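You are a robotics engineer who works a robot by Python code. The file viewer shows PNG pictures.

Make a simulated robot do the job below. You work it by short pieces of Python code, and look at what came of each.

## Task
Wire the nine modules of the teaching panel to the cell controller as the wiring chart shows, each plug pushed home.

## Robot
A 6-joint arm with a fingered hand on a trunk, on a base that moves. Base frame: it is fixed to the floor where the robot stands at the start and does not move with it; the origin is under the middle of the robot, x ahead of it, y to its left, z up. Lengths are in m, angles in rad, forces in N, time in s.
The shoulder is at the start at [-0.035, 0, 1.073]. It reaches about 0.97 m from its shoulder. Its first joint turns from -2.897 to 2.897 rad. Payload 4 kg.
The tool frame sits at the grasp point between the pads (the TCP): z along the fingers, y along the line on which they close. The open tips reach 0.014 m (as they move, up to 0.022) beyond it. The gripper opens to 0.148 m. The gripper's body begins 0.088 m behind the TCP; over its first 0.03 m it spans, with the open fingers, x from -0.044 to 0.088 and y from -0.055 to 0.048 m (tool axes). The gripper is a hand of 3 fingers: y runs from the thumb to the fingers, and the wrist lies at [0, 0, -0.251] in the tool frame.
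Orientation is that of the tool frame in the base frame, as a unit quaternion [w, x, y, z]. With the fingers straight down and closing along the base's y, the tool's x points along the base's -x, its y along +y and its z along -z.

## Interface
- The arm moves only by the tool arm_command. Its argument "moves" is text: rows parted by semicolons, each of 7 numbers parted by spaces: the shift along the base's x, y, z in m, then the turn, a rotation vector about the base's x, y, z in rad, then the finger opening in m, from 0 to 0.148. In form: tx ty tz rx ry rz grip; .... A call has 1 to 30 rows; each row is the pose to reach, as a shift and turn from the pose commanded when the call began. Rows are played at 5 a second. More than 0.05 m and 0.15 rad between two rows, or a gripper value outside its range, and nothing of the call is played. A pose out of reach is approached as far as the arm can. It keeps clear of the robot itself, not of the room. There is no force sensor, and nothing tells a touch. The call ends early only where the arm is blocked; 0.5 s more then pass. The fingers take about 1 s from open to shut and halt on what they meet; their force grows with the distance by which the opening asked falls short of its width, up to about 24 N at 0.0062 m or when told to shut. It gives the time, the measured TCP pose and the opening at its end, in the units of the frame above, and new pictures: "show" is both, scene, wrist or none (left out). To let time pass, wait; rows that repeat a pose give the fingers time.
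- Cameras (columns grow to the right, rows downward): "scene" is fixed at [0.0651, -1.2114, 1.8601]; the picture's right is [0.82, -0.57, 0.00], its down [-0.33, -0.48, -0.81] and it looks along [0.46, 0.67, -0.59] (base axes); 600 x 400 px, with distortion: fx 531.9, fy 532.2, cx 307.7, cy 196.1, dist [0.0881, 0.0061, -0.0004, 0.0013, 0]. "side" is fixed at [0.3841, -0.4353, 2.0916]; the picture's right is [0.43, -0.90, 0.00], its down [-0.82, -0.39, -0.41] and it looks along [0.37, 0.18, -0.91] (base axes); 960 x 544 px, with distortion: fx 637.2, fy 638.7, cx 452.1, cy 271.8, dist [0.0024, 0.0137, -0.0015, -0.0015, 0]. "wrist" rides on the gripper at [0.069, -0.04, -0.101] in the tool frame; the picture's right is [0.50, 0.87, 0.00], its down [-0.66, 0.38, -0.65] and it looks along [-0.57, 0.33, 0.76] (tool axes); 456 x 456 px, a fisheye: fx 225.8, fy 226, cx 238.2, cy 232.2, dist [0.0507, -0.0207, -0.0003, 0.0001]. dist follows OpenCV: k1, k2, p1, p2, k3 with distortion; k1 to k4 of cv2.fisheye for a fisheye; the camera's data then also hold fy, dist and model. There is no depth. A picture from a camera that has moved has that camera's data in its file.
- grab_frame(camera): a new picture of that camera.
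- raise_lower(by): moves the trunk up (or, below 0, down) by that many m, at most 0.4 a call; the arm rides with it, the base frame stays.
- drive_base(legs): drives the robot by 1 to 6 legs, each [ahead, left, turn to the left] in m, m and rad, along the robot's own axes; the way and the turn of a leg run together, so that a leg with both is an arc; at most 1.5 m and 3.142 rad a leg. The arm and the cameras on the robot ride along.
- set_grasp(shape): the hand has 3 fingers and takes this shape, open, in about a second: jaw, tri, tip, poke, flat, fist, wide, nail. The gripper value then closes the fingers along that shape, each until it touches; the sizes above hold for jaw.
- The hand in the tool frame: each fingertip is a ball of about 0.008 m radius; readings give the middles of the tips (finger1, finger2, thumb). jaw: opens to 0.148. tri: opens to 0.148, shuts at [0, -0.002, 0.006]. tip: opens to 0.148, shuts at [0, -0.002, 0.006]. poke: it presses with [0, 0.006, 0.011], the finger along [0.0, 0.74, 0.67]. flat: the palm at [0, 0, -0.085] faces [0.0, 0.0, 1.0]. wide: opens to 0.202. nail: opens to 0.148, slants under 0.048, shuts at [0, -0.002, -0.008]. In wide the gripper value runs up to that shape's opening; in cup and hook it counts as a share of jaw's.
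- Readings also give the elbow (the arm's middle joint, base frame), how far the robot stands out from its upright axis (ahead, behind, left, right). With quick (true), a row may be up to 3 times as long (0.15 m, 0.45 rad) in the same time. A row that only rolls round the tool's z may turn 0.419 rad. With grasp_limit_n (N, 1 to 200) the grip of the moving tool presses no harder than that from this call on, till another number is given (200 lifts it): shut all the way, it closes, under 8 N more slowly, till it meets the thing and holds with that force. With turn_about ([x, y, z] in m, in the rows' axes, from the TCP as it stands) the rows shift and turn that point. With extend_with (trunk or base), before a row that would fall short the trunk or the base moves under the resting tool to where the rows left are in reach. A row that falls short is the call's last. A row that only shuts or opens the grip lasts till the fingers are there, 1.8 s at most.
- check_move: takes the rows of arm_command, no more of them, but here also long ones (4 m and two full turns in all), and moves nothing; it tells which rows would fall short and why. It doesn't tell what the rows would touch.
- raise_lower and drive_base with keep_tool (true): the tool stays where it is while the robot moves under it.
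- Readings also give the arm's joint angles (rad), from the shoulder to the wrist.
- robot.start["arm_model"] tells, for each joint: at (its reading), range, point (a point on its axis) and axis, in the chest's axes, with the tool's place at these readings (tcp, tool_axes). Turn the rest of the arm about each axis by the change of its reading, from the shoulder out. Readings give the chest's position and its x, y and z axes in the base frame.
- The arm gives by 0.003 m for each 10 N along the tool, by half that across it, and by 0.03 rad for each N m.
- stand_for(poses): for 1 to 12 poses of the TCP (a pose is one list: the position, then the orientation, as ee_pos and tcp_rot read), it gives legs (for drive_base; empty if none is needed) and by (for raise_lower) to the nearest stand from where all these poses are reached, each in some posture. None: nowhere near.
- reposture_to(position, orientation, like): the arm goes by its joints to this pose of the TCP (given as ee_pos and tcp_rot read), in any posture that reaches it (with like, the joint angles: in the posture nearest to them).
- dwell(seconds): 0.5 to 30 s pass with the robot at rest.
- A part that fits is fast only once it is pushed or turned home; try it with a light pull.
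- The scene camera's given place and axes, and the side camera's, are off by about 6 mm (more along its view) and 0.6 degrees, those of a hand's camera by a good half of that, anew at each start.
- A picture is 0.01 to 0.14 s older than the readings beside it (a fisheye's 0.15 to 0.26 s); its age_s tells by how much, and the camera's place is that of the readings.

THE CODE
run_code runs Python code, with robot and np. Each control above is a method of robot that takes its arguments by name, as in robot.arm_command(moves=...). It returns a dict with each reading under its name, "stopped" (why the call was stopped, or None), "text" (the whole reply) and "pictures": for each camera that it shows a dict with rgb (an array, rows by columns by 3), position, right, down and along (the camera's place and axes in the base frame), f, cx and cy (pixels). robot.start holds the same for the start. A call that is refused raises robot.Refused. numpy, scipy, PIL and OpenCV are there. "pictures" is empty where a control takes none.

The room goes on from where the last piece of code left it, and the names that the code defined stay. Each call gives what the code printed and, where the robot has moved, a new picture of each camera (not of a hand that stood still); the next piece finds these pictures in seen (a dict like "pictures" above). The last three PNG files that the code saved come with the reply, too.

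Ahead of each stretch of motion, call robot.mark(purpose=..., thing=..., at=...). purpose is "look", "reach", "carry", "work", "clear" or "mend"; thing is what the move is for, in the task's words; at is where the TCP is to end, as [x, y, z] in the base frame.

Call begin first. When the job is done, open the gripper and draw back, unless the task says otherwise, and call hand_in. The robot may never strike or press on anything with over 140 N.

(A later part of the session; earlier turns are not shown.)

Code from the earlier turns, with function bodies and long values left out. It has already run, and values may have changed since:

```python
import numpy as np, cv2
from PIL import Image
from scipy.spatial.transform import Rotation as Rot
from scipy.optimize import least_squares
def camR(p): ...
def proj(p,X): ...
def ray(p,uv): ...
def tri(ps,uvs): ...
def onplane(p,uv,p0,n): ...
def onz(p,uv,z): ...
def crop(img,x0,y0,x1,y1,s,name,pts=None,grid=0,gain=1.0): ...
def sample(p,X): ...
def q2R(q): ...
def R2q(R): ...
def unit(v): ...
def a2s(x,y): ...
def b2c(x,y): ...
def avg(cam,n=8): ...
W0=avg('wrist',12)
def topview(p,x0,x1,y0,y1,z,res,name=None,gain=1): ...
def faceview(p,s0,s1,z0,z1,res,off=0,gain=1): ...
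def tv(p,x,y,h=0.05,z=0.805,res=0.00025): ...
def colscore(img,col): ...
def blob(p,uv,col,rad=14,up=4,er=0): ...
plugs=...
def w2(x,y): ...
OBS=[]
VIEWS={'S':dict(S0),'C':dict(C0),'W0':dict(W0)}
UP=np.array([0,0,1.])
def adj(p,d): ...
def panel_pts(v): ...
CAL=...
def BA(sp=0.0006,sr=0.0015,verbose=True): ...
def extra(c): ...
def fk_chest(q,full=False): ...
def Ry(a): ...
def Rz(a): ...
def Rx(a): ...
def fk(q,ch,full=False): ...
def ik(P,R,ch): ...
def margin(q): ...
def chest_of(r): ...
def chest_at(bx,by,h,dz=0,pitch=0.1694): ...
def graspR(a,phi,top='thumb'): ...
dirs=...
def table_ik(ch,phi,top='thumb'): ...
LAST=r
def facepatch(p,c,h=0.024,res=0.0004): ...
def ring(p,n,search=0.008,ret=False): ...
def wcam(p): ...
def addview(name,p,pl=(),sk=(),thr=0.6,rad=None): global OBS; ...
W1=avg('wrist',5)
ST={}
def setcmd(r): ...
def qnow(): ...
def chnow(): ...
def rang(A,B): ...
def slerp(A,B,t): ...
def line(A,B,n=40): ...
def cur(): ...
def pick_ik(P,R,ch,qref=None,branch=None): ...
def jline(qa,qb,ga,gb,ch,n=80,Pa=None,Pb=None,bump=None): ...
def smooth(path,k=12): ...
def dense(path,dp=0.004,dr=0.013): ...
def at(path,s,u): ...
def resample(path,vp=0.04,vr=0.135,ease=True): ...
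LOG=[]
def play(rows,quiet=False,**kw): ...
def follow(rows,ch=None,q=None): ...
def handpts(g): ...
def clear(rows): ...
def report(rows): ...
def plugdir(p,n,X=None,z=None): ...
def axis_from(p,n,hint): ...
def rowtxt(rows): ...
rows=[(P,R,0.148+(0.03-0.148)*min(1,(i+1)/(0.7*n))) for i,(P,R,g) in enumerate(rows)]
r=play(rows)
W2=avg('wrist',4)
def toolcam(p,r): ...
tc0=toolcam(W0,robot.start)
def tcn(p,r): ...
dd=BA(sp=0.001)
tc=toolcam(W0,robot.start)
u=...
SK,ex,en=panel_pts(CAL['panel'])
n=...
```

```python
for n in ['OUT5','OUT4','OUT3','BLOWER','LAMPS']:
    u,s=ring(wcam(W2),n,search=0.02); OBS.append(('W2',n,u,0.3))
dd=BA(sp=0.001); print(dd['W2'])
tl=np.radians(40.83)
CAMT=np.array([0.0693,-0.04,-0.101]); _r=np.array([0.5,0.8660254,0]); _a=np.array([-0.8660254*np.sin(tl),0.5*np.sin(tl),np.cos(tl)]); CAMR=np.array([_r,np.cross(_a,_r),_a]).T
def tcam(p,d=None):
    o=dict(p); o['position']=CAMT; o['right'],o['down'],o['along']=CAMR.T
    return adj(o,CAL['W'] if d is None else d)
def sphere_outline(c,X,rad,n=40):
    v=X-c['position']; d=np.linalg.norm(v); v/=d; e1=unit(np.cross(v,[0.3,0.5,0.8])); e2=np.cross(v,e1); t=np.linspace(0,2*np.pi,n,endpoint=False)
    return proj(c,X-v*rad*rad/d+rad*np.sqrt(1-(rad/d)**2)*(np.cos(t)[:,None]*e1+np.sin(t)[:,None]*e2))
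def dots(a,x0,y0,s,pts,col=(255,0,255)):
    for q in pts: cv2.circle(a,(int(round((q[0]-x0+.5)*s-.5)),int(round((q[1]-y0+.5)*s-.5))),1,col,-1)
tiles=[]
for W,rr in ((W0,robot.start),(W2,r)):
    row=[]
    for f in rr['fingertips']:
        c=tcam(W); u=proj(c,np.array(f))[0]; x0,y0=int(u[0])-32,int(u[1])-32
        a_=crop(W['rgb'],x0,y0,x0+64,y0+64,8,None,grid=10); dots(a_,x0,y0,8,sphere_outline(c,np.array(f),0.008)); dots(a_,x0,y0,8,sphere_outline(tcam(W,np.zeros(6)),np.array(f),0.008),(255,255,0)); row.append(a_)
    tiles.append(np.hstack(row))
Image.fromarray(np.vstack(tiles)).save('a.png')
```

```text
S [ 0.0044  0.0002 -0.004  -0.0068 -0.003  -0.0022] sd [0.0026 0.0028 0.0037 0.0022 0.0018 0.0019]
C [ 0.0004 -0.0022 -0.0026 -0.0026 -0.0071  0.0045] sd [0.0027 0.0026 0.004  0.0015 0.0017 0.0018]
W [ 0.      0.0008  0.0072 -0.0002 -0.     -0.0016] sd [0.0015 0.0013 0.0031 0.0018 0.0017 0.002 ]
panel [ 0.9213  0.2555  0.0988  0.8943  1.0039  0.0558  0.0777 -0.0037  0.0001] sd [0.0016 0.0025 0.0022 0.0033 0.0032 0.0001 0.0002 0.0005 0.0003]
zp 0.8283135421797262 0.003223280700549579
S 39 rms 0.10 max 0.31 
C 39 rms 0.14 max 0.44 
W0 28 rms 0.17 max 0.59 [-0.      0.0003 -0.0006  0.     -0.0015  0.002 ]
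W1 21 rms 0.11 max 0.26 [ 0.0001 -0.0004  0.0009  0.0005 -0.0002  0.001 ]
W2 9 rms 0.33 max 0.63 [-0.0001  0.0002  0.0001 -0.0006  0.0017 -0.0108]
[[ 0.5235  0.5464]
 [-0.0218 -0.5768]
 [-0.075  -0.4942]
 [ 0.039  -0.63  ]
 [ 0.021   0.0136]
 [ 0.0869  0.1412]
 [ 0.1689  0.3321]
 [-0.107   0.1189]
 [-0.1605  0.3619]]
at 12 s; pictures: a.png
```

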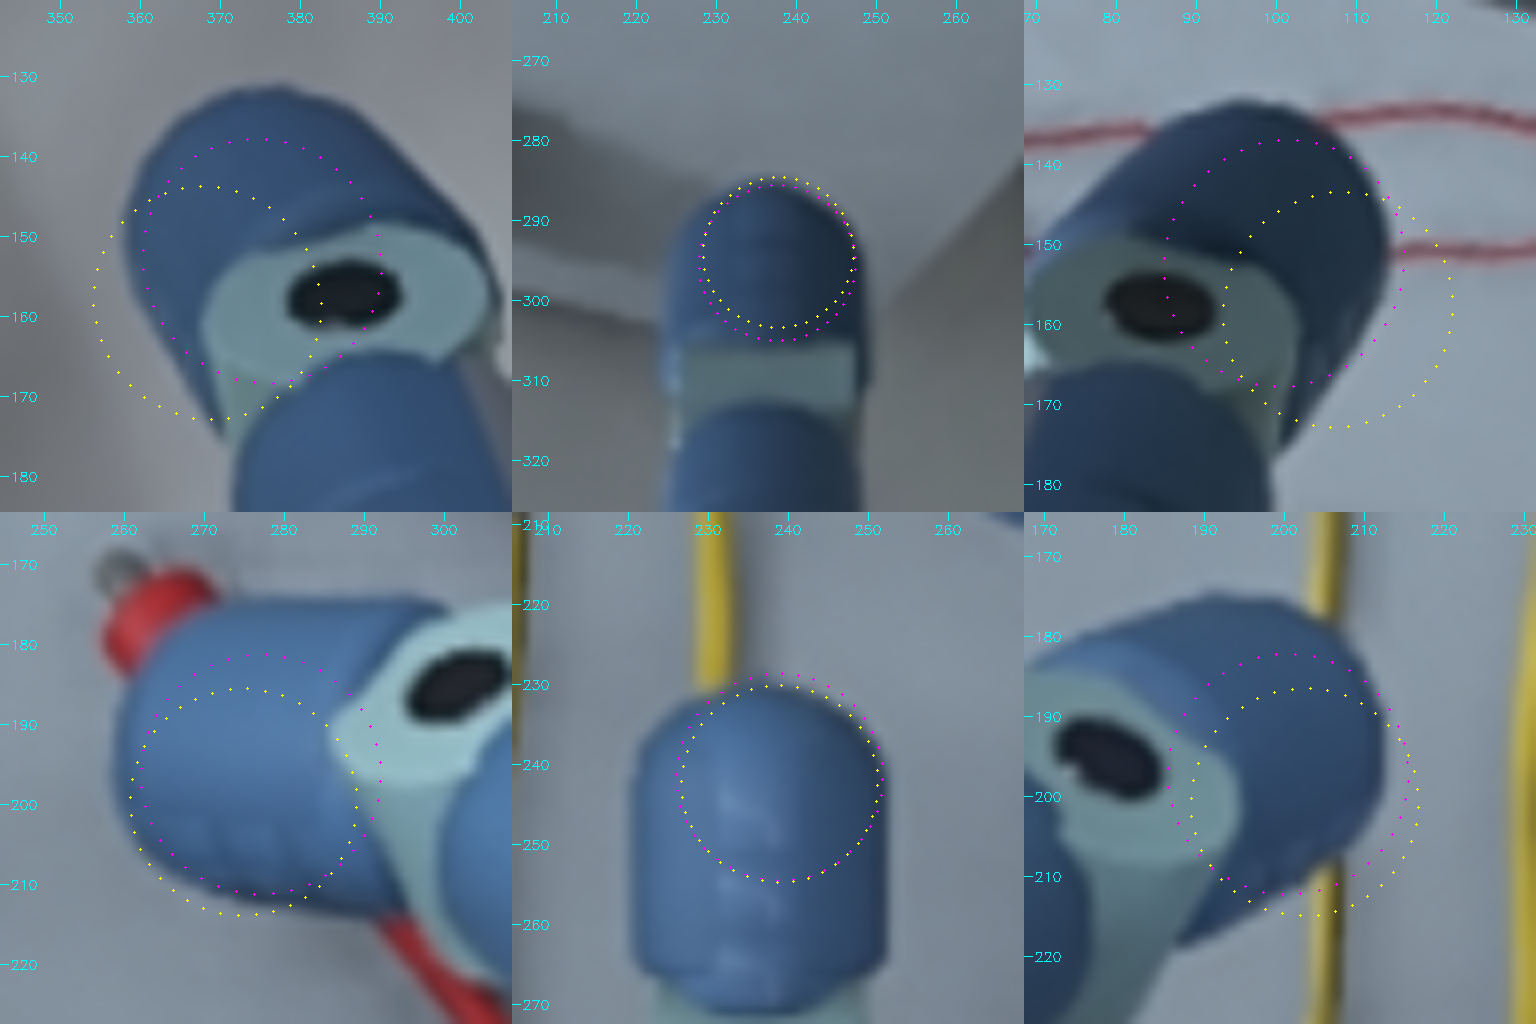

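```python
lib7='''
DIM={'round':dict(L=0.030,D=0.0135,pl=0.012,pd=0.004),'B':dict(L=0.028,Wd=0.019,H=0.010,pl=0.010,pw=0.012,ph=0.0045),'G':dict(L=0.030,Wd=0.018,H=0.014,pl=0.011,pw=0.012,ph=0.008)}
def kind(n): return n[0] if n[0] in 'BG' else 'round'
def frame(a,roll=0,up=UP):
    a=unit(a); s=unit(np.cross(up,a)); u=np.cross(a,s); return np.array([a,s,u]).T@Rx(roll)
def bodypts(k,d=None):
    d=d or DIM[k]
    if k=='round':
        t=np.linspace(0,2*np.pi,48,endpoint=False); c=np.c_[np.cos(t),np.sin(t)]*d['D']/2
        return np.vstack([np.c_[np.full(48,s*d['L']/2),c] for s in (-1,1)])
    return np.array([[x*d['L']/2,y*d['Wd']/2,z*d['H']/2] for x in (-1,-.3,.3,1) for y in (-1,1) for z in (-1,1)])
def wire(k,d=None):
    d=d or DIM[k]
    if k=='round':
        t=np.linspace(0,2*np.pi,24,endpoint=False); c=np.c_[np.cos(t),np.sin(t)]
        return np.vstack([np.c_[np.full(24,s*d['L']/2),c*d['D']/2] for s in (-1,1)]+[np.c_[np.full(12,d['L']/2+d['pl']),c[::2]*d['pd']/2]]+[[[-d['L']/2-x,0,0] for x in (0.003,0.006,0.009)]])
    def box(x0,x1,w,h,n):
        t=np.linspace(0,1,n); o=[]
        for s in (-1,1):
            for u in (-1,1): o.append(np.c_[x0+(x1-x0)*t,np.full(n,s*w/2),np.full(n,u*h/2)])
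            for x in (x0,x1): o+=[np.c_[np.full(n,x),(t-.5)*w,np.full(n,s*h/2)],np.c_[np.full(n,x),np.full(n,s*w/2),(t-.5)*h]]
        return np.vstack(o)
    return np.vstack([box(-d['L']/2,d['L']/2,d['Wd'],d['H'],7),box(d['L']/2,d['L']/2+d['pl'],d['pw'],d['ph'],4)])
def hull_sd(poly,pts):
    from scipy.spatial import ConvexHull
    E=ConvexHull(poly).equations; return (pts@E[:,:2].T+E[:,2]).max(1)
def isfinger(c):
    r,g,b=c[...,0],c[...,1],c[...,2]; s=r+g+b+1
    return (((b-r)/s>0.14)&((b-g)/s<0.24)&((g-r)/s>0.045))|(((g-r)/s>0.058)&((b-r)/s>0.05))
def edges(p,uvs,col,rad,up=4,frac=0.5,fing=True,mask=None):
    uvs=np.atleast_2d(uvs); c=uvs.mean(0); x0=max(int(c[0])-rad,0); y0=max(int(c[1])-rad,0)
    sub=cv2.resize(p['rgb'][y0:y0+2*rad+1,x0:x0+2*rad+1].astype(np.float32),None,fx=up,fy=up,interpolation=cv2.INTER_CUBIC)
    sc=colscore(sub,col)
    if col=='b': sc=(sub[...,2]-sub[...,1])/(sub.sum(-1)+60)
    ij=np.clip(np.round((uvs-[x0,y0]+.5)*up-.5).astype(int),0,np.array(sc.shape[::-1])-1); v=sc[ij[:,1],ij[:,0]]; pk=np.percentile(v,85)
    bg={'y':-0.04,'r':-0.035,'g':0.0,'b':0.035}[col] if p['model']=='fisheye' else np.median(sc)
    if col=='b' and p['model']=='fisheye' and fing: th=max(bg+frac*(pk-bg),0.2)
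    else: th=bg+frac*(pk-bg)
    m=(sc>th).astype(np.uint8); n,l=cv2.connectedComponents(m); ids=[i for i in np.unique(l[ij[:,1],ij[:,0]]) if i>0]
    m=np.isin(l,ids).astype(np.uint8); cs,_=cv2.findContours(m,cv2.RETR_EXTERNAL,cv2.CHAIN_APPROX_NONE)
    if not cs: return np.zeros((0,2)),np.zeros(0,bool)
    pts=np.vstack([c[::3,0] for c in cs]).astype(float)
    gm=cv2.GaussianBlur(m.astype(np.float32),(0,0),up*0.8); gy,gx=np.gradient(gm); I=pts.astype(int)
    nv=-np.c_[gx[I[:,1],I[:,0]],gy[I[:,1],I[:,0]]]; nv/=np.linalg.norm(nv,axis=1)[:,None]+1e-9
    ok=np.ones(len(pts),bool)
    if fing:
        for dd in (2.2,3.2):
            o=np.clip(np.round(pts+nv*dd*up).astype(int),0,np.array(sc.shape[::-1])-1); ok&=~isfinger(sub[o[:,1],o[:,0]])
    return (pts+nv*0.5+.5)/up-.5+[x0,y0],ok
def plugedges(c,X,F,n,**kw):
    k=kind(n); d=DIM[k]; seeds=X+np.array([[x*d['L'],y,z] for x in np.linspace(-.42,.45,9) for y in (-.003,0,.003) for z in (-.002,.002)])@F.T
    px=c['f']/np.linalg.norm(X-c['position']); E,ok=edges(c,proj(c,seeds),n[0].lower(),int(px*0.03)+4,fing=c['model']=='fisheye',**kw)
    sd=hull_sd(proj(c,X+bodypts(k)@F.T),E); keep=sd<px*0.005
    return E[keep],ok[keep]
def eres(c,X,F,k,E,ok,d=None):
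    sd=hull_sd(proj(c,X+bodypts(k,d)@F.T),E); return np.where(ok,sd,np.maximum(sd,0))
def yawF(y): return frame([np.cos(y),np.sin(y),0])
def overlay(c,X,F,n,E=None,ok=None,h=0.035,S=560,gain=1.2):
    px=c['f']/np.linalg.norm(X-c['position']); rad=int(px*h); s=max(2,S//(2*rad)); u=proj(c,X+F[:,0]*0.004)[0]
    x0=int(np.clip(u[0]-rad,0,c['rgb'].shape[1]-2*rad)); y0=int(np.clip(u[1]-rad,0,c['rgb'].shape[0]-2*rad))
    a=crop(c['rgb'],x0,y0,x0+2*rad,y0+2*rad,s,None,gain=gain,grid=10)
    dots(a,x0,y0,s,proj(c,X+wire(kind(n))@F.T),(0,255,0) if n[0]!='G' else (255,0,255))
    if E is not None: dots(a,x0,y0,s,E[ok][::2],(255,255,255))
    return cv2.resize(a,(S,S),interpolation=cv2.INTER_AREA)
'''
open('lib7.py','w').write(lib7); exec(lib7)
T=[]
for n,Wv,vn,yaw in (('R3a',W2,'W2',51),('Y4a',W2,'W2',-176),('Y4b',W1,'W1',-176),('Bb',W2,'W2',86),('Ba',W2,'W2',84)):
    c=adj(wcam(Wv),CAL[vn]); X=CAL[n].copy(); F=yawF(np.radians(yaw)); E,ok=plugedges(c,X,F,n); k=kind(n)
    keys=['L','D'] if k=='round' else ['L','Wd','H']
    def f(v): 
        d=dict(DIM[k]); d.update(dict(zip(keys,v[3:]))); return eres(c,np.r_[v[:2],X[2]],yawF(v[2]),k,E,ok,d)
    s=least_squares(f,[X[0],X[1],np.radians(yaw)]+[DIM[k][q] for q in keys],loss='soft_l1',f_scale=0.3,x_scale=[1e-3,1e-3,.05]+[1e-3]*len(keys))
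    print(n,s.x[:2]-X[:2],np.degrees(s.x[2]),s.x[3:],np.std(s.fun))
    T.append(overlay(c,np.r_[s.x[:2],X[2]],yawF(s.x[2]),n,E,ok,h=0.03))
Image.fromarray(np.vstack([np.hstack(T[:3]),np.hstack(T[3:]+[T[0]*0])])).save('a.png')
```

```text
R3a [0.0003 0.0002] 50.921654605067175 [0.0242 0.0121] 0.7435648329835192
Y4a [-0.0005  0.    ] -175.30920878388676 [0.0251 0.0123] 0.2145225326772225
Y4b [0.0001 0.0001] -175.24015429694654 [0.0283 0.0133] 0.26305940087067314
Bb [-0.0004 -0.0002] 82.69677681155038 [0.0253 0.0138 0.0101] 1.0874114986829329
Ba [-0.0005 -0.0004] 83.08256429460464 [0.0251 0.0134 0.0105] 0.8245556791165229
at 12 s; pictures: a.png
```

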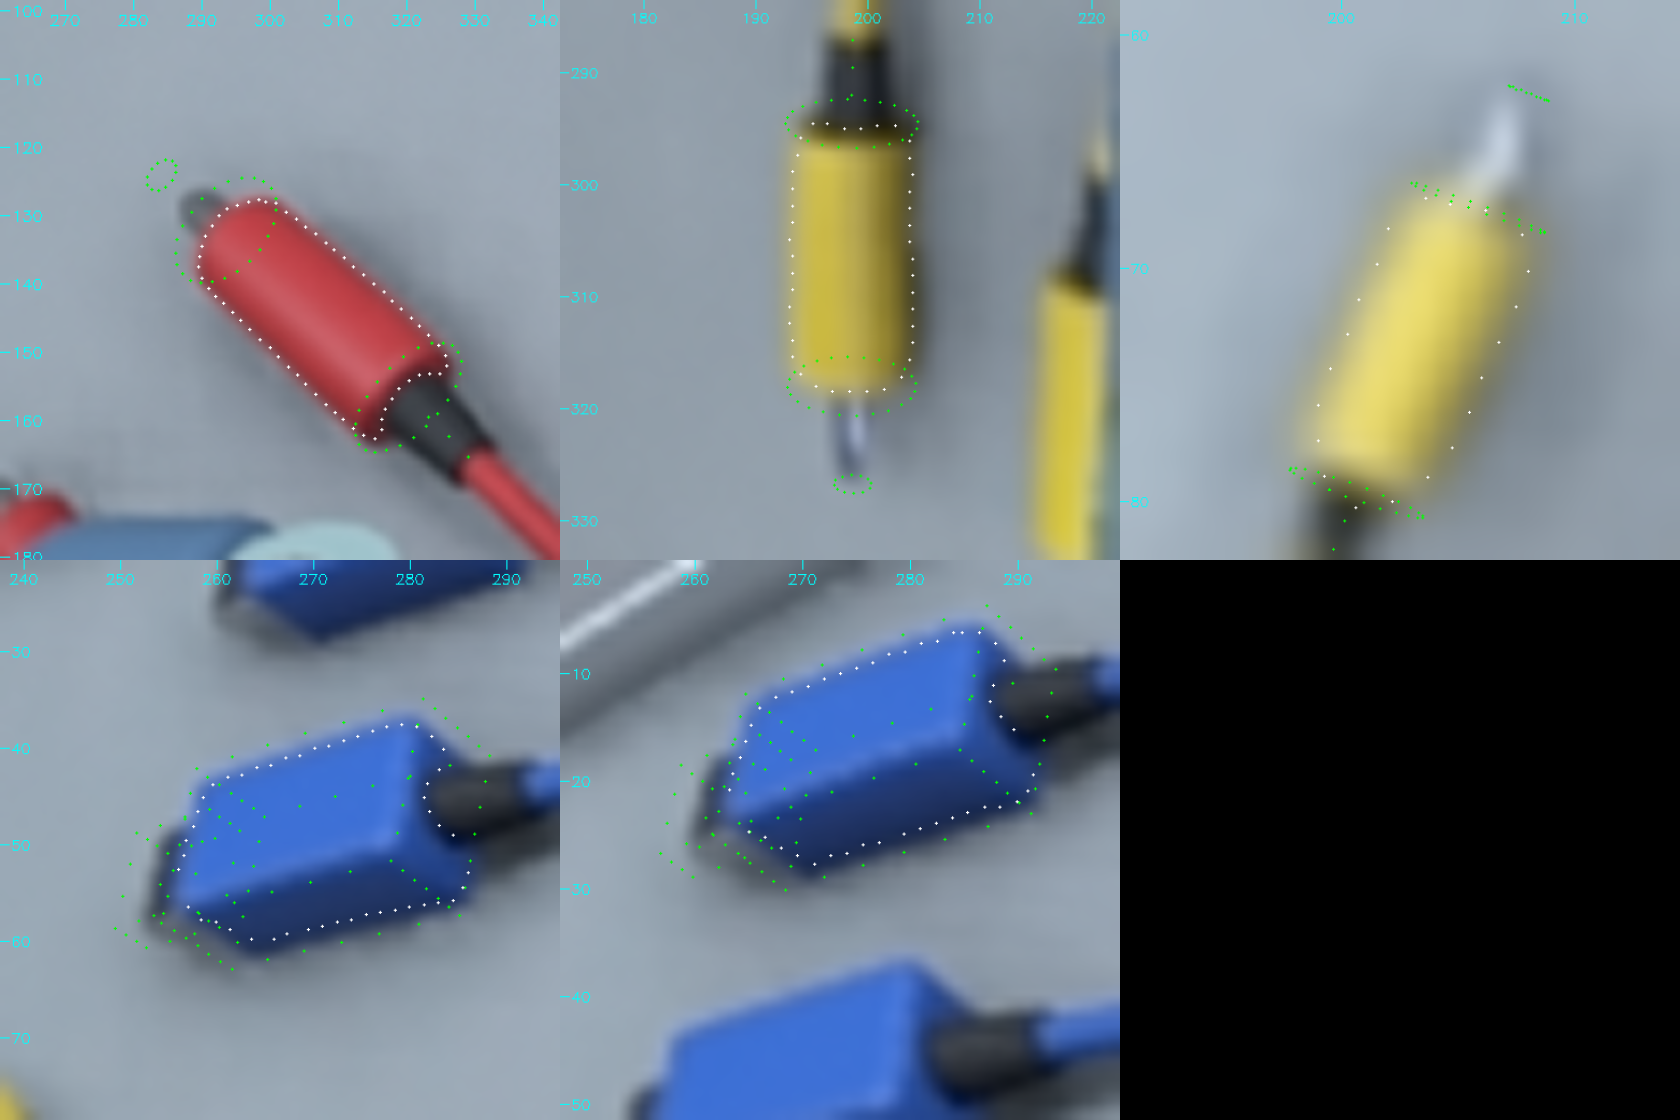

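```python
lib8='''
DIM={'R':dict(L=0.028,D=0.013,pl=0.0095,pd=0.0055),'Y':dict(L=0.028,D=0.013,pl=0.013,pd=0.0035),'B':dict(L=0.028,Wd=0.018,H=0.011,pl=0.010,pw=0.012,ph=0.0045),'G':dict(L=0.030,Wd=0.018,H=0.014,pl=0.011,pw=0.012,ph=0.008)}
def kind(n): return n[0]
CH=0.0008
def bodypts(k,d=None):
    d=d or DIM[k]
    if k in 'RY':
        t=np.linspace(0,2*np.pi,40,endpoint=False); c=np.c_[np.cos(t),np.sin(t)]
        return np.vstack([np.c_[np.full(40,s*(d['L']/2-e)),c*(d['D']/2-CH+e)] for s in (-1,1) for e in (0,CH)])
    h=np.array([d['L'],d['Wd'],d['H']])/2
    return np.array([np.array([x,y,z])*(h-CH*(1-np.eye(3)[i])) for x in (-1,1) for y in (-1,1) for z in (-1,1) for i in range(3)])
def bootpts(k):
    t=np.linspace(0,2*np.pi,16,endpoint=False); c=np.c_[np.cos(t),np.sin(t)]; L=DIM[k]['L']
    return np.vstack([np.c_[np.full(16,-L/2),c*0.0042],np.c_[np.full(16,-L/2-0.012),c*0.003]])
def pinpts(k):
    d=DIM[k]
    if k in 'RY':
        t=np.linspace(0,2*np.pi,16,endpoint=False); c=np.c_[np.cos(t),np.sin(t)]*d['pd']/2
    else: c=np.array([[y*d['pw']/2,z*d['ph']/2] for y in (-1,0,1) for z in (-1,1)])
    return np.vstack([np.c_[np.full(len(c),d['L']/2+x),c] for x in (0,d['pl'])])
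_wire=wire
def wire(k,d=None):
    return _wire('round' if k in 'RY' else k,d or DIM[k])
def plugedges(c,X,F,n,frac=0.45,**kw):
    k=kind(n); d=DIM[k]; seeds=X+np.array([[x*d['L'],y,z] for x in np.linspace(-.42,.45,9) for y in (-.003,0,.003) for z in (-.002,.002)])@F.T
    px=c['f']/np.linalg.norm(X-c['position']); E,ok=edges(c,proj(c,seeds),n[0].lower(),int(px*0.03)+4,fing=c['model']=='fisheye',frac=frac,**kw)
    sd=hull_sd(proj(c,X+bodypts(k)@F.T),E); keep=sd<px*0.005; E,ok=E[keep],ok[keep]
    va=(X-c['position'])@F[:,0]/np.linalg.norm(X-c['position'])
    if va>0.1: ok&=hull_sd(proj(c,X+bootpts(k)@F.T),E)>px*0.0012
    if va<-0.1: ok&=hull_sd(proj(c,X+pinpts(k)@F.T),E)>px*0.001
    return E,ok
def fit_table(c,n,X,yaw,it=3,wy=0.0):
    X=np.array(X,float); k=kind(n); y0=yaw
    for i in range(it):
        E,ok=plugedges(c,X,yawF(yaw),n)
        s=least_squares(lambda v:np.r_[eres(c,np.r_[v[:2],X[2]],yawF(v[2]),k,E,ok),wy*(v[2]-y0)],[X[0],X[1],yaw],loss='soft_l1',f_scale=0.3,x_scale=[1e-3,1e-3,.05])
        X[:2]=s.x[:2]; yaw=s.x[2]
    return X,yaw,E,ok,np.sqrt(np.mean(s.fun[:-1][ok]**2))
'''
open('lib8.py','w').write(lib8); exec(lib8)
T=[]
for n,Wv,vn,yaw in (('R3a',W2,'W2',51),('Y4a',W2,'W2',-176),('Y4b',W1,'W1',-176),('Bb',W2,'W2',84),('Ba',W2,'W2',84),('Bb',W1,'W1',84)):
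    c=adj(wcam(Wv),CAL[vn]); X,yaw,E,ok,e=fit_table(c,n,CAL[n],np.radians(yaw)); k=kind(n)
    keys=['L','D'] if k in 'RY' else ['L','Wd','H']
    def f(v): 
        d=dict(DIM[k]); d.update(dict(zip(keys,v[3:]))); return eres(c,np.r_[v[:2],X[2]],yawF(v[2]),k,E,ok,d)
    s=least_squares(f,[X[0],X[1],yaw]+[DIM[k][q] for q in keys],loss='soft_l1',f_scale=0.3,x_scale=[1e-3,1e-3,.05]+[1e-3]*len(keys))
    print(n,X-CAL[n],np.degrees(yaw),e,s.x[3:],np.std(s.fun))
    T.append(overlay(c,X,yawF(yaw),n,E,ok,h=0.03))
    if vn=='W2': OBS[:]=[o for o in OBS if o[:2]!=(vn,n)]+[(vn,n,proj(c,X)[0],0.3)]
Image.fromarray(np.vstack([np.hstack(T[:3]),np.hstack(T[3:])])).save('a.png')
FT0=[np.array(f) for f in robot.start['fingertips']]
def extra(c):
    t=tcam(W0,c['W']); u=proj(t,np.array([[0.071,0.041,0.006],[0,-0.082,0.006],[-0.071,0.041,0.006],[-0.02,0.0115,0.006]]))
    o1=sphere_outline(t,np.array([0.071,0.041,0.006]),0.0095); o2=sphere_outline(t,np.array([0,-0.082,0.006]),0.0095); o3=sphere_outline(t,np.array([-0.071,0.041,0.006]),0.008); o4=sphere_outline(t,np.array([-0.02,0.0115,0.006]),0.008)
    return np.array([((u[0,0]+u[1,0])/2-236.25)/0.5,(u[2,0]-236.5)/0.5,(u[3,0]-236.3)/0.5,(o1[:,0].min()-o2[:,0].max()-244.1)/3.0,(o3[:,1].min()-284.5)/1.5,(o4[:,1].min()-230)/1.5])
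dd=BA(sp=0.001,sr=0.003); print(dd['W2'],extra(CAL))
```

```text
R3a [-0.0006 -0.0009  0.    ] 51.43266272959296 0.5540782253216837 [0.0274 0.0122] 0.1775199209248677
Y4a [0.0004 0.0002 0.    ] -175.00060402189982 0.27483139661715666 [0.0266 0.0127] 0.1688888973098961
Y4b [0.0001 0.0001 0.    ] -175.05560229315452 0.3213589462296111 [0.0291 0.0138] 0.2596252204455843
Bb [-0.0004 -0.0012  0.    ] 72.19600349248655 1.443896881309258 [0.0268 0.0142 0.0114] 0.2917210183010363
Ba [-0.0006 -0.0015  0.    ] 73.02571599365099 1.144052210577165 [0.0264 0.0144 0.0111] 0.17696026586929592
Bb [-0.0027  0.0039  0.    ] 124.63737439518107 1.3872626895768967 [0.0224 0.0116 0.0107] 0.17759560871398164
S [ 0.0029  0.0001 -0.0035 -0.0073 -0.002  -0.001 ] sd [0.0023 0.0028 0.0024 0.0023 0.0017 0.0018]
C [-0.0015 -0.0011 -0.0031 -0.0026 -0.0059  0.0051] sd [0.0026 0.0024 0.003  0.0015 0.0017 0.0018]
W [ 0.0013  0.0012  0.0086  0.     -0.0004 -0.0012] sd [0.0004 0.0007 0.0014 0.0021 0.002  0.0021]
panel [ 0.922   0.2558  0.0973  0.8928  1.0024  0.0559  0.0778 -0.0038  0.0001] sd [0.0017 0.0015 0.0021 0.0015 0.0015 0.0001 0.0002 0.0005 0.0003]
zp 0.826306082385234 0.0013394127886232376
S 39 rms 0.09 max 0.32 
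C 39 rms 0.14 max 0.43 
W0 28 rms 0.16 max 0.54 [ 0.0001  0.0001 -0.0003  0.0002 -0.0024  0.0033]
W1 21 rms 0.09 max 0.21 [-0.0001 -0.0006  0.0006  0.0022 -0.0014  0.0017]
W2 9 rms 0.11 max 0.19 [-0.0004 -0.0002 -0.0001 -0.0008  0.0025 -0.0116]
[[ 0.0811 -0.0914]
 [ 0.1222  0.0145]
 [ 0.1875  0.1832]
 [-0.0999 -0.0709]
 [-0.1611  0.1479]
 [-0.0169  0.011 ]
 [ 0.11    0.0045]
 [-0.0366 -0.0982]
 [-0.1352 -0.0377]] [ 0.2875  0.2793 -0.3007 -0.6544  1.0248  0.1786]
at 12 s; pictures: a.png
```

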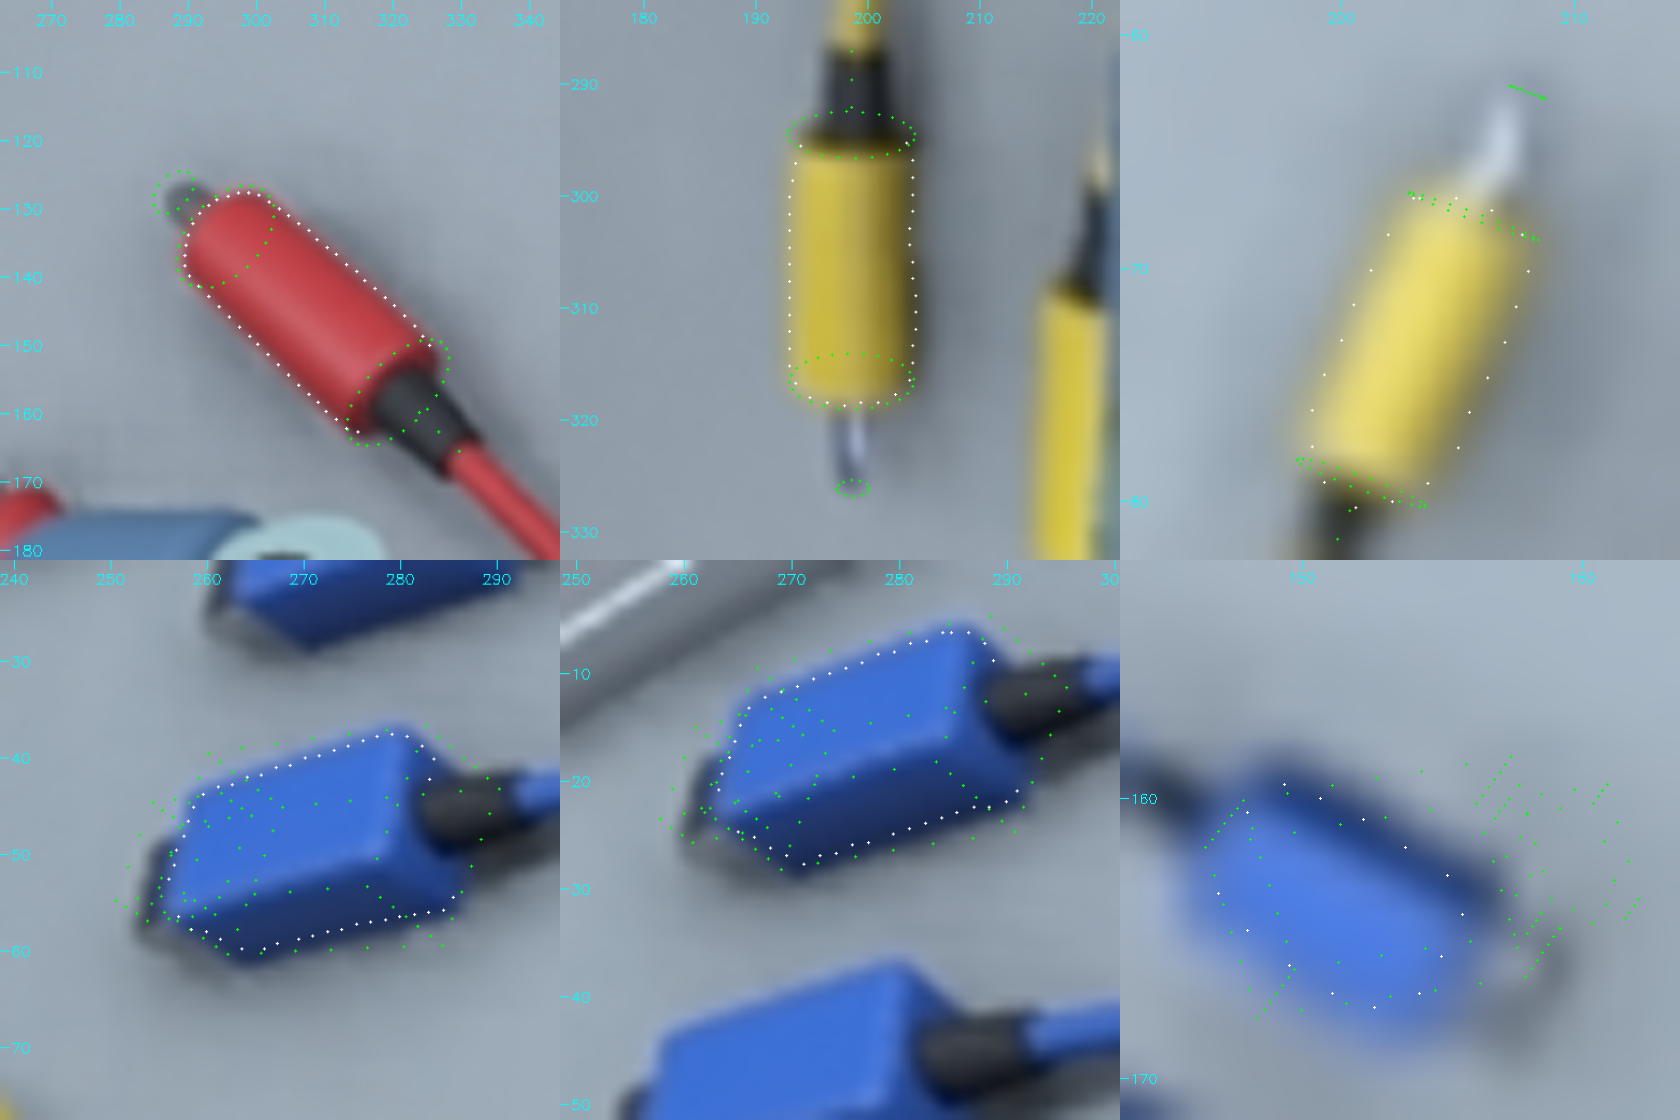

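```python
DIM['R'].update(L=0.0277,D=0.0124,pl=0.009); DIM['Y'].update(L=0.0275,D=0.0128)
tc=tcam(W0)
for nm,ang,uvs in (('f1',30,[(355,215.3),(302,185),(404,211),(385.5,157.5)]),('th',270,[(109,213),(178,195),(69.5,209),(85.5,157.5)])):
    u=np.array([np.cos(np.radians(ang)),np.sin(np.radians(ang)),0]); n=np.cross(UP,u); n*=np.sign(n@tc['position'])
    for off in (0.007,0.008,0.010):
        X=onplane(tc,uvs,n*off,n); print(nm,off,np.c_[X@u,X[:,2]].round(4).tolist(), 'mid link',np.linalg.norm(X[0]-X[1]).round(4),np.linalg.norm(X[2]-X[3]).round(4))
u=np.array([np.cos(np.radians(150)),np.sin(np.radians(150)),0]); n=np.cross(UP,u)
S2=avg('side',4); Sx=adj(S2,CAL['S'])
def true_tcp(vn):
    c=adj(wcam(VIEWS[vn]),CAL[vn]); t=tcam(W0); R=camR(c)@camR(t).T; return c['position']-R@t['position'],R
Pt,Rt=true_tcp('W2'); print(Pt,Pt-ST['P'],Rot.from_matrix(Rt@ST['R'].T).as_rotvec())
a_=crop(S2['rgb'],565,355,685,475,9,None,gain=1.2)
for f in r['fingertips']: dots(a_,565,355,9,sphere_outline(Sx,Pt+Rt@np.array(f),0.008))
Image.fromarray(a_).save('a.png')
```

```text
f1 0.007 [[0.0513, -0.0381], [0.0386, -0.0071], [0.0665, -0.0454], [0.0776, -0.0137]] mid link 0.0335 0.0336
f1 0.008 [[0.051, -0.0392], [0.0386, -0.0087], [0.066, -0.0463], [0.0769, -0.0151]] mid link 0.0329 0.033
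f1 0.01 [[0.0505, -0.0412], [0.0386, -0.0118], [0.065, -0.048], [0.0755, -0.018]] mid link 0.0317 0.0318
th 0.007 [[0.0536, -0.0384], [0.0332, -0.0116], [0.0662, -0.0442], [0.0782, -0.0138]] mid link 0.0337 0.0327
th 0.008 [[0.0533, -0.0394], [0.0333, -0.013], [0.0657, -0.0451], [0.0774, -0.0152]] mid link 0.0331 0.0321
th 0.01 [[0.0527, -0.0414], [0.0334, -0.016], [0.0646, -0.0468], [0.076, -0.018]] mid link 0.0319 0.0309
[ 0.7541 -0.5673  0.881 ] [-0.0006  0.0038  0.0013] [-0.0007 -0.0075  0.011 ]
at 12 s; pictures: a.png
```

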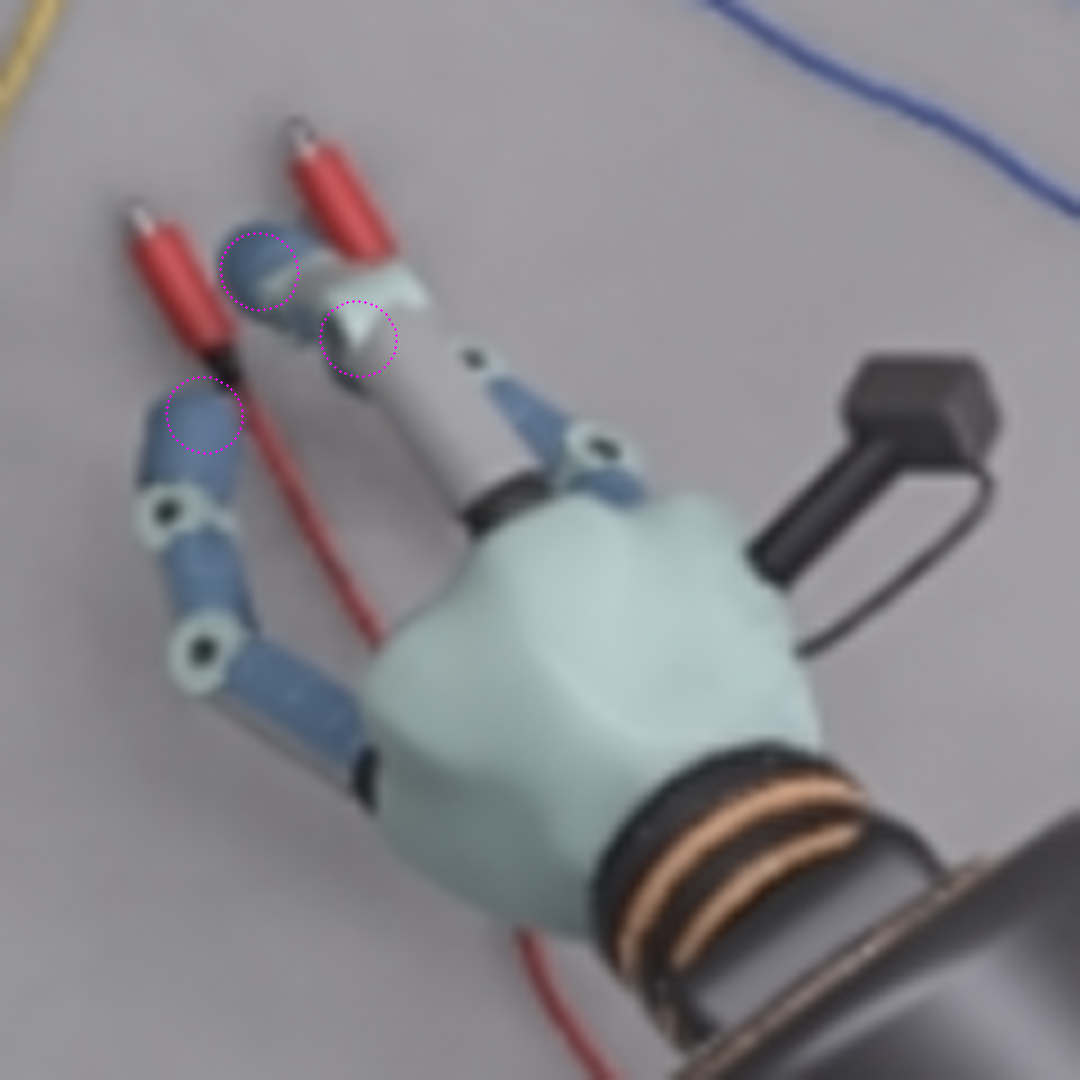

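```python
ZT=0.8200
def mid(g): return np.array([0,(g/2+0.008)/2,0.006])
OFF={'P':Pt-ST['P'],'R':Rt@ST['R'].T}
def cmd(P,R,g): return (P-OFF['P'],OFF['R'].T@R,g)
def pinchpose(X,yaw,phi,h,g,back=0.0068,top='thumb'):
    a=np.array([np.cos(yaw),np.sin(yaw),0]); R=graspR(a,phi); m=np.array([X[0],X[1],ZT+h])-a*back
    P=m-R@mid(g)
    return cmd(P,graspR(a,phi,top),g)
PHI=np.radians(35); X=CAL['R3b']; yaw=np.radians(51.3)
A=pinchpose(X,yaw,PHI,0.024,0.030,back=0.009); B=pinchpose(X,yaw,PHI,0.0100,0.026)
path=smooth(dense(line(cur(),A)+line(A,B)[1:],dp=0.002),6)
rows=resample(path,vp=0.012); print(len(rows))
robot.mark(purpose='reach',thing='red lead plug',at=list(map(float,B[0])))
r=play(rows); print(r['fingertips'])
W3=avg('wrist',4)
c=wcam(W3); X2,y2,E,ok,e=fit_table(c,'R3b',CAL['R3b'],yaw,wy=20); Xa,ya,Ea,oka,ea=fit_table(c,'R3a',CAL['R3a'],yaw)
print(X2-CAL['R3b'],np.degrees(y2),e,Xa-CAL['R3a'],np.degrees(ya),ea)
Image.fromarray(np.hstack([overlay(c,X2,yawF(y2),'R3b',E,ok,S=750),overlay(c,Xa,yawF(ya),'R3a',Ea,oka,S=750)])).save('a.png')
```

```text
6
t 13.2 pos [0.7731, -0.5544, 0.8395] err mm [ 0.4  0.5 -1.2] mrad [ 2.3 -0.7  0.3] gap 0.0244 q [0.471, 0.609, 0.0, 2.201, 1.66, 1.007, 0.237] chest z 1.0772
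[[0.0169, 0.0102, 0.006], [-0.0182, 0.0097, 0.0063], [-0.0005, -0.0212, 0.0065]]
[0.0036 0.0007 0.    ] 50.87447018016604 0.2886290281875623 [0.0037 0.0014 0.    ] 51.52344462213988 0.24492235730366832
at 13 s; pictures: scene, wrist, side, a.png
```

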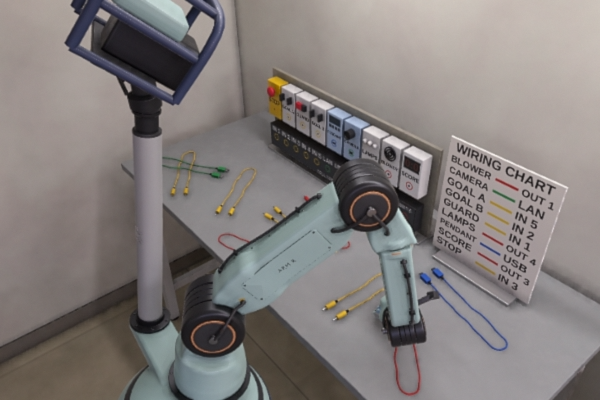

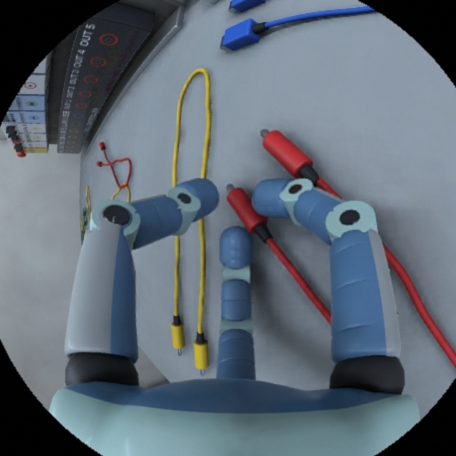

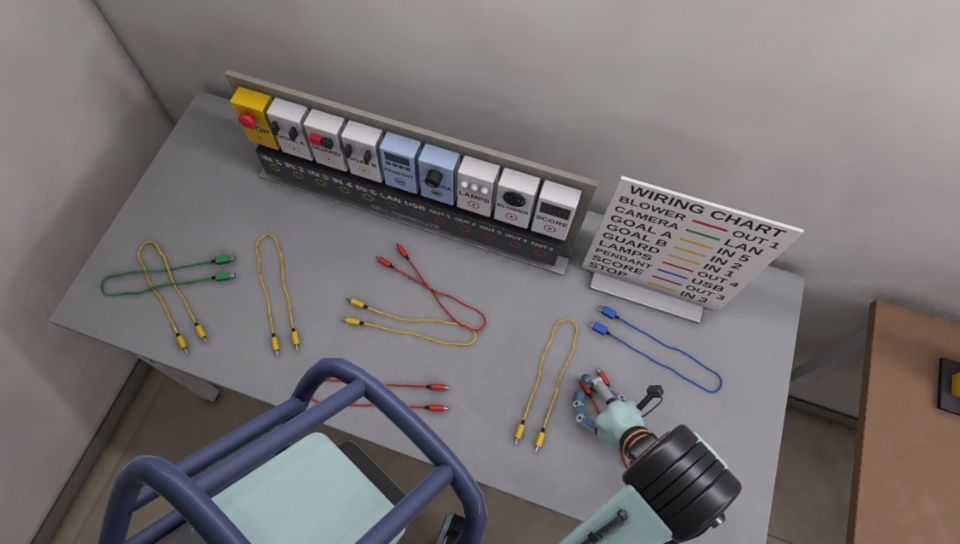

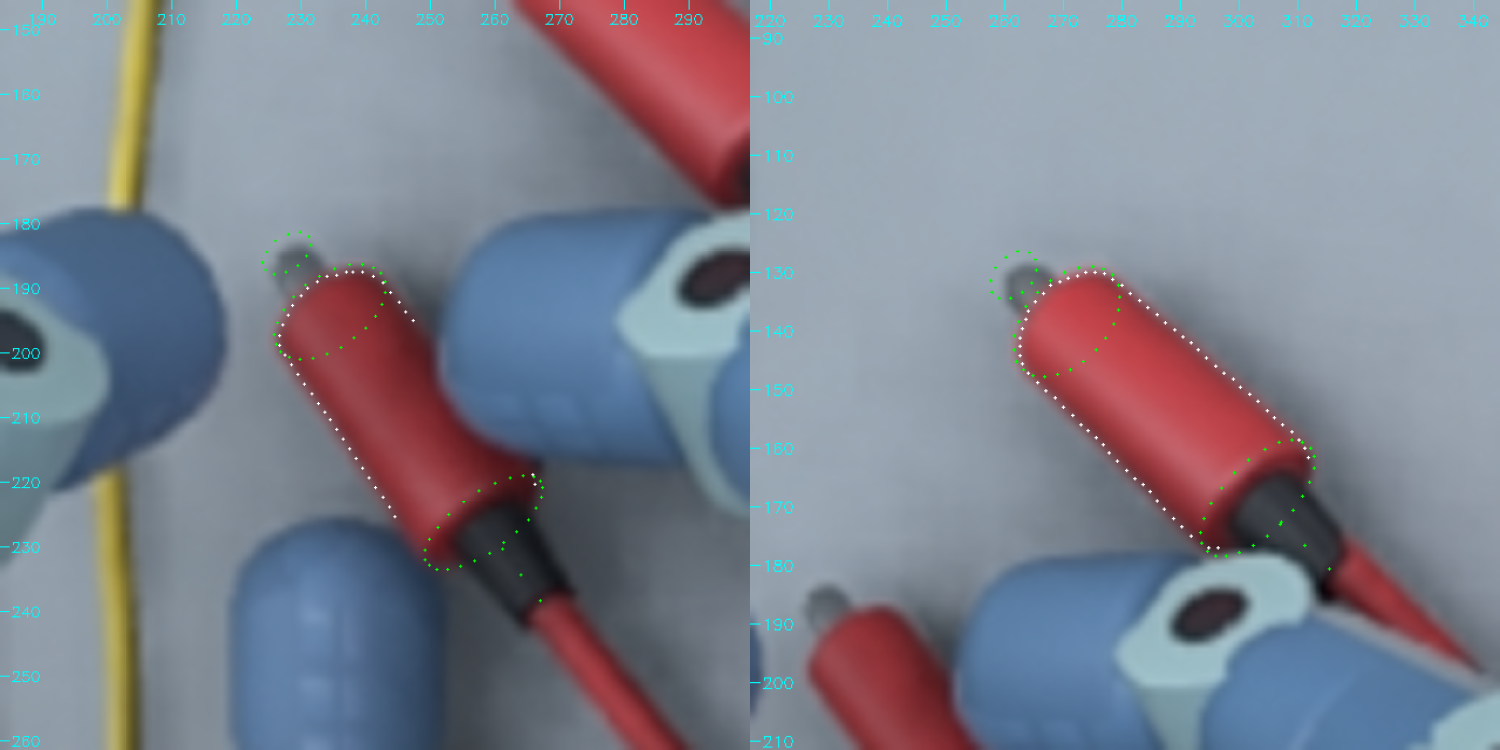

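```python
lib9='''
YAW={}
def resect(c0,names,uvs,sig,sp=0.002,sr=0.006):
    SK,_,_=panel_pts(CAL['panel']); X=np.array([SK[n] if n in SK else CAL[n] for n in names]); uvs=np.array(uvs); sig=np.array(sig)[:,None]
    s=least_squares(lambda d:np.r_[((proj(adj(c0,d),X)-uvs)/sig).ravel(),d/np.array([sp]*3+[sr]*3)],np.zeros(6),loss='soft_l1',f_scale=2,x_scale=1e-3)
    return s.x,np.linalg.inv(s.jac.T@s.jac),proj(adj(c0,s.x),X)-uvs
def locate(name,p,pl=(),sk=(),thr=0.6,keep=True,d0=None,verbose=True):
    c0=wcam(p); d=np.zeros(6) if d0 is None else d0; SK,ex,en=panel_pts(CAL['panel'])
    for it in range(2):
        c=adj(c0,d); ob=[]
        for n in pl:
            try: X,y,E,ok,e=fit_table(c,n,CAL[n],YAW[n],wy=30)
            except Exception as x_: continue
            if ok.sum()>8 and e<0.6: ob.append((name,n,proj(c,X)[0],0.3))
        for n in sk:
            u=proj(c,SK[n])[0]
            if np.hypot(u[0]-228,u[1]-228)>250 or min(u)<8 or max(u)>448: continue
            u,s=ring(c,n,search=0.016 if it==0 else 0.006)
            if s>thr: ob.append((name,n,u,0.25 if s>0.75 else 0.5))
        if not ob: print('no marks'); break
        d,C,e=resect(c0,[o[1] for o in ob],[o[2] for o in ob],[o[3] for o in ob])
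    VIEWS[name]=dict(p); CAL[name]=d
    if keep: OBS[:]=[o for o in OBS if o[0]!=name]+ob
    if verbose and ob: print(name,'d',d,'sd',np.sqrt(np.diag(C)),{o[1]:np.round(x,1).tolist() for o,x in zip(ob,e)})
    return adj(c0,d)
def setoff(vn):
    Pt,Rt=true_tcp(vn); OFF['P']=Pt-ST['P']; OFF['R']=Rt@ST['R'].T
    print('true-cmd mm',np.round(OFF['P']*1000,1),'mrad',np.round(Rot.from_matrix(OFF['R']).as_rotvec()*1000,1)); return Pt,Rt
'''
open('lib9.py','w').write(lib9); exec(lib9)
for n in plugs: YAW[n]=np.arctan2(dirs[n][1],dirs[n][0])
YAW.update({k:np.radians(v) for k,v in dict(R3a=51.4,R3b=51,Y4a=-175.2,Y4b=-175.5,R1a=60,R1b=80.7,Ba=83,Bb=83).items()})
c=locate('W3',W3,['R3a','R3b','Y4a','Y4b'],['OUT5','OUT4','OUT3','OUT2','LAMPS','BLOWER'])
dd=BA(sp=0.0015,sr=0.005)
for vn,L in (('W2',LOG[0]),('W3',LOG[1])):
    Pt,Rt=true_tcp(vn); print(vn,(Pt-L[0])*1000,Rot.from_matrix(Rt@L[1].T).as_rotvec()*1000)
Pt,Rt=setoff('W3'); a=np.array([np.cos(yaw),np.sin(yaw),0]); m=Pt+Rt@mid(0.026); d=m-CAL['R3b']; print('pinch rel plug: along',d@a,'left',d@np.cross(UP,a),'height',m[2]-(CAL['zp']-0.0062))
```

```text
W3 d [ 0.0005  0.0041  0.0001  0.0038 -0.0009  0.0061] sd [0.0004 0.0003 0.0003 0.0014 0.0021 0.0007] {'R3a': [0.3, -0.0], 'R3b': [-0.4, 0.2], 'Y4a': [-0.0, 0.0], 'Y4b': [-0.0, -0.2], 'OUT5': [0.1, -0.2], 'OUT4': [-0.0, -0.2], 'OUT3': [-0.1, 0.2], 'OUT2': [-0.1, 0.2], 'LAMPS': [0.3, 0.4]}
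S [ 0.0029 -0.0001 -0.0029 -0.0067 -0.0022 -0.0019] sd [0.0024 0.0028 0.0026 0.0023 0.0018 0.002 ]
C [-0.0008 -0.0008 -0.0022 -0.0022 -0.0062  0.004 ] sd [0.0027 0.0024 0.0032 0.0015 0.0018 0.0018]
W [ 0.0012  0.0016  0.009   0.0003 -0.0001 -0.0009] sd [0.0004 0.0008 0.0014 0.0024 0.0023 0.0023]
panel [ 0.9224  0.2564  0.098   0.8929  1.0025  0.0558  0.0778 -0.0038  0.    ] sd [0.0019 0.0019 0.0023 0.0015 0.0015 0.0001 0.0002 0.0005 0.0003]
zp 0.826121972889737 0.001401478050117411
S 39 rms 0.09 max 0.33 
C 39 rms 0.14 max 0.42 
W0 28 rms 0.16 max 0.52 [ 0.0002  0.0001 -0.0002 -0.0001 -0.0025  0.0024]
W1 21 rms 0.09 max 0.21 [-0.0001 -0.0004  0.001   0.0014 -0.0012  0.0004]
W2 9 rms 0.11 max 0.20 [-0.0008 -0.0018 -0.0002 -0.0009  0.0032 -0.0135]
W3 9 rms 0.15 max 0.38 [ 0.0004  0.0021  0.      0.0025 -0.0015  0.0041]
W2 [0.9388 4.2319 1.57  ] [-1.1229 -8.8887 12.4689]
W3 [0.0357 1.158  0.6725] [ 2.542  -0.7771 -4.3579]
true-cmd mm [0.  1.2 0.7] mrad [ 2.5 -0.8 -4.4]
pinch rel plug: along -0.009726987287162255 left -0.0012559173209090687 height 0.00940899170485665
at 13 s; pictures: none, as the robot has not moved
```

```python
ZT=CAL['zp']-0.0062; X=CAL['R3b']; yaw=np.radians(51)
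A=pinchpose(X,yaw,PHI,0.0090,0.022); B=pinchpose(X,yaw,PHI,0.0081,0.017)
rows=[A,(B[0],B[1],0.017),(B[0],B[1],0.012)]
robot.mark(purpose='reach',thing='red lead plug',at=list(map(float,B[0])))
r=play(rows); print(r['fingertips'])
W4=avg('wrist',4)
c=locate('W4',W4,['R3a','Y4a','Y4b'],['OUT5','OUT4','OUT3','OUT2','LAMPS','BLOWER'])
Pt,Rt=setoff('W4')
print([ (Pt+Rt@np.array(f)-[0,0,ZT]).round(4) for f in r['fingertips']])
X2,y2,E,ok,e=fit_table(c,'R3b',CAL['R3b'],yaw,wy=0); print(X2-X,np.degrees(y2),e)
Image.fromarray(np.hstack([overlay(c,X2,yawF(y2),'R3b',E,ok,S=750),crop(avg('side',3)['rgb'],565,355,640,430,10,None)])).save('a.png')
```

```text
t 14.6 pos [0.7735, -0.552, 0.8382] err mm [0.9 0.8 0.7] mrad [ 0.2 -3.6 -1.2] gap 0.0165 q [0.468, 0.616, 0.0, 2.201, 1.667, 1.007, 0.216] chest z 1.0772
[[0.0102, 0.0013, 0.0026], [-0.0102, 0.0025, 0.0029], [-0.001, -0.0044, -0.0001]]
W4 d [ 0.0008  0.      0.0013  0.0037 -0.0002  0.0026] sd [0.0004 0.0003 0.0003 0.0014 0.0022 0.0007] {'R3a': [-0.0, 0.1], 'Y4a': [-0.0, 0.1], 'Y4b': [-0.0, -0.2], 'OUT5': [0.0, -0.2], 'OUT4': [0.0, -0.1], 'OUT3': [-0.0, 0.2], 'OUT2': [-0.1, 0.2], 'LAMPS': [0.1, 0.2]}
true-cmd mm [-0.2  1.3 -0. ] mrad [ 1.1 -1.2 -6.5]
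[array([ 0.7812, -0.5568,  0.015 ]), array([ 0.7651, -0.5443,  0.0139]), array([ 0.7732, -0.5489,  0.0213])]
[-0.0006  0.0038  0.    ] 48.008423877472715 1.461110471551322
at 15 s; pictures: scene, wrist, side, a.png
```

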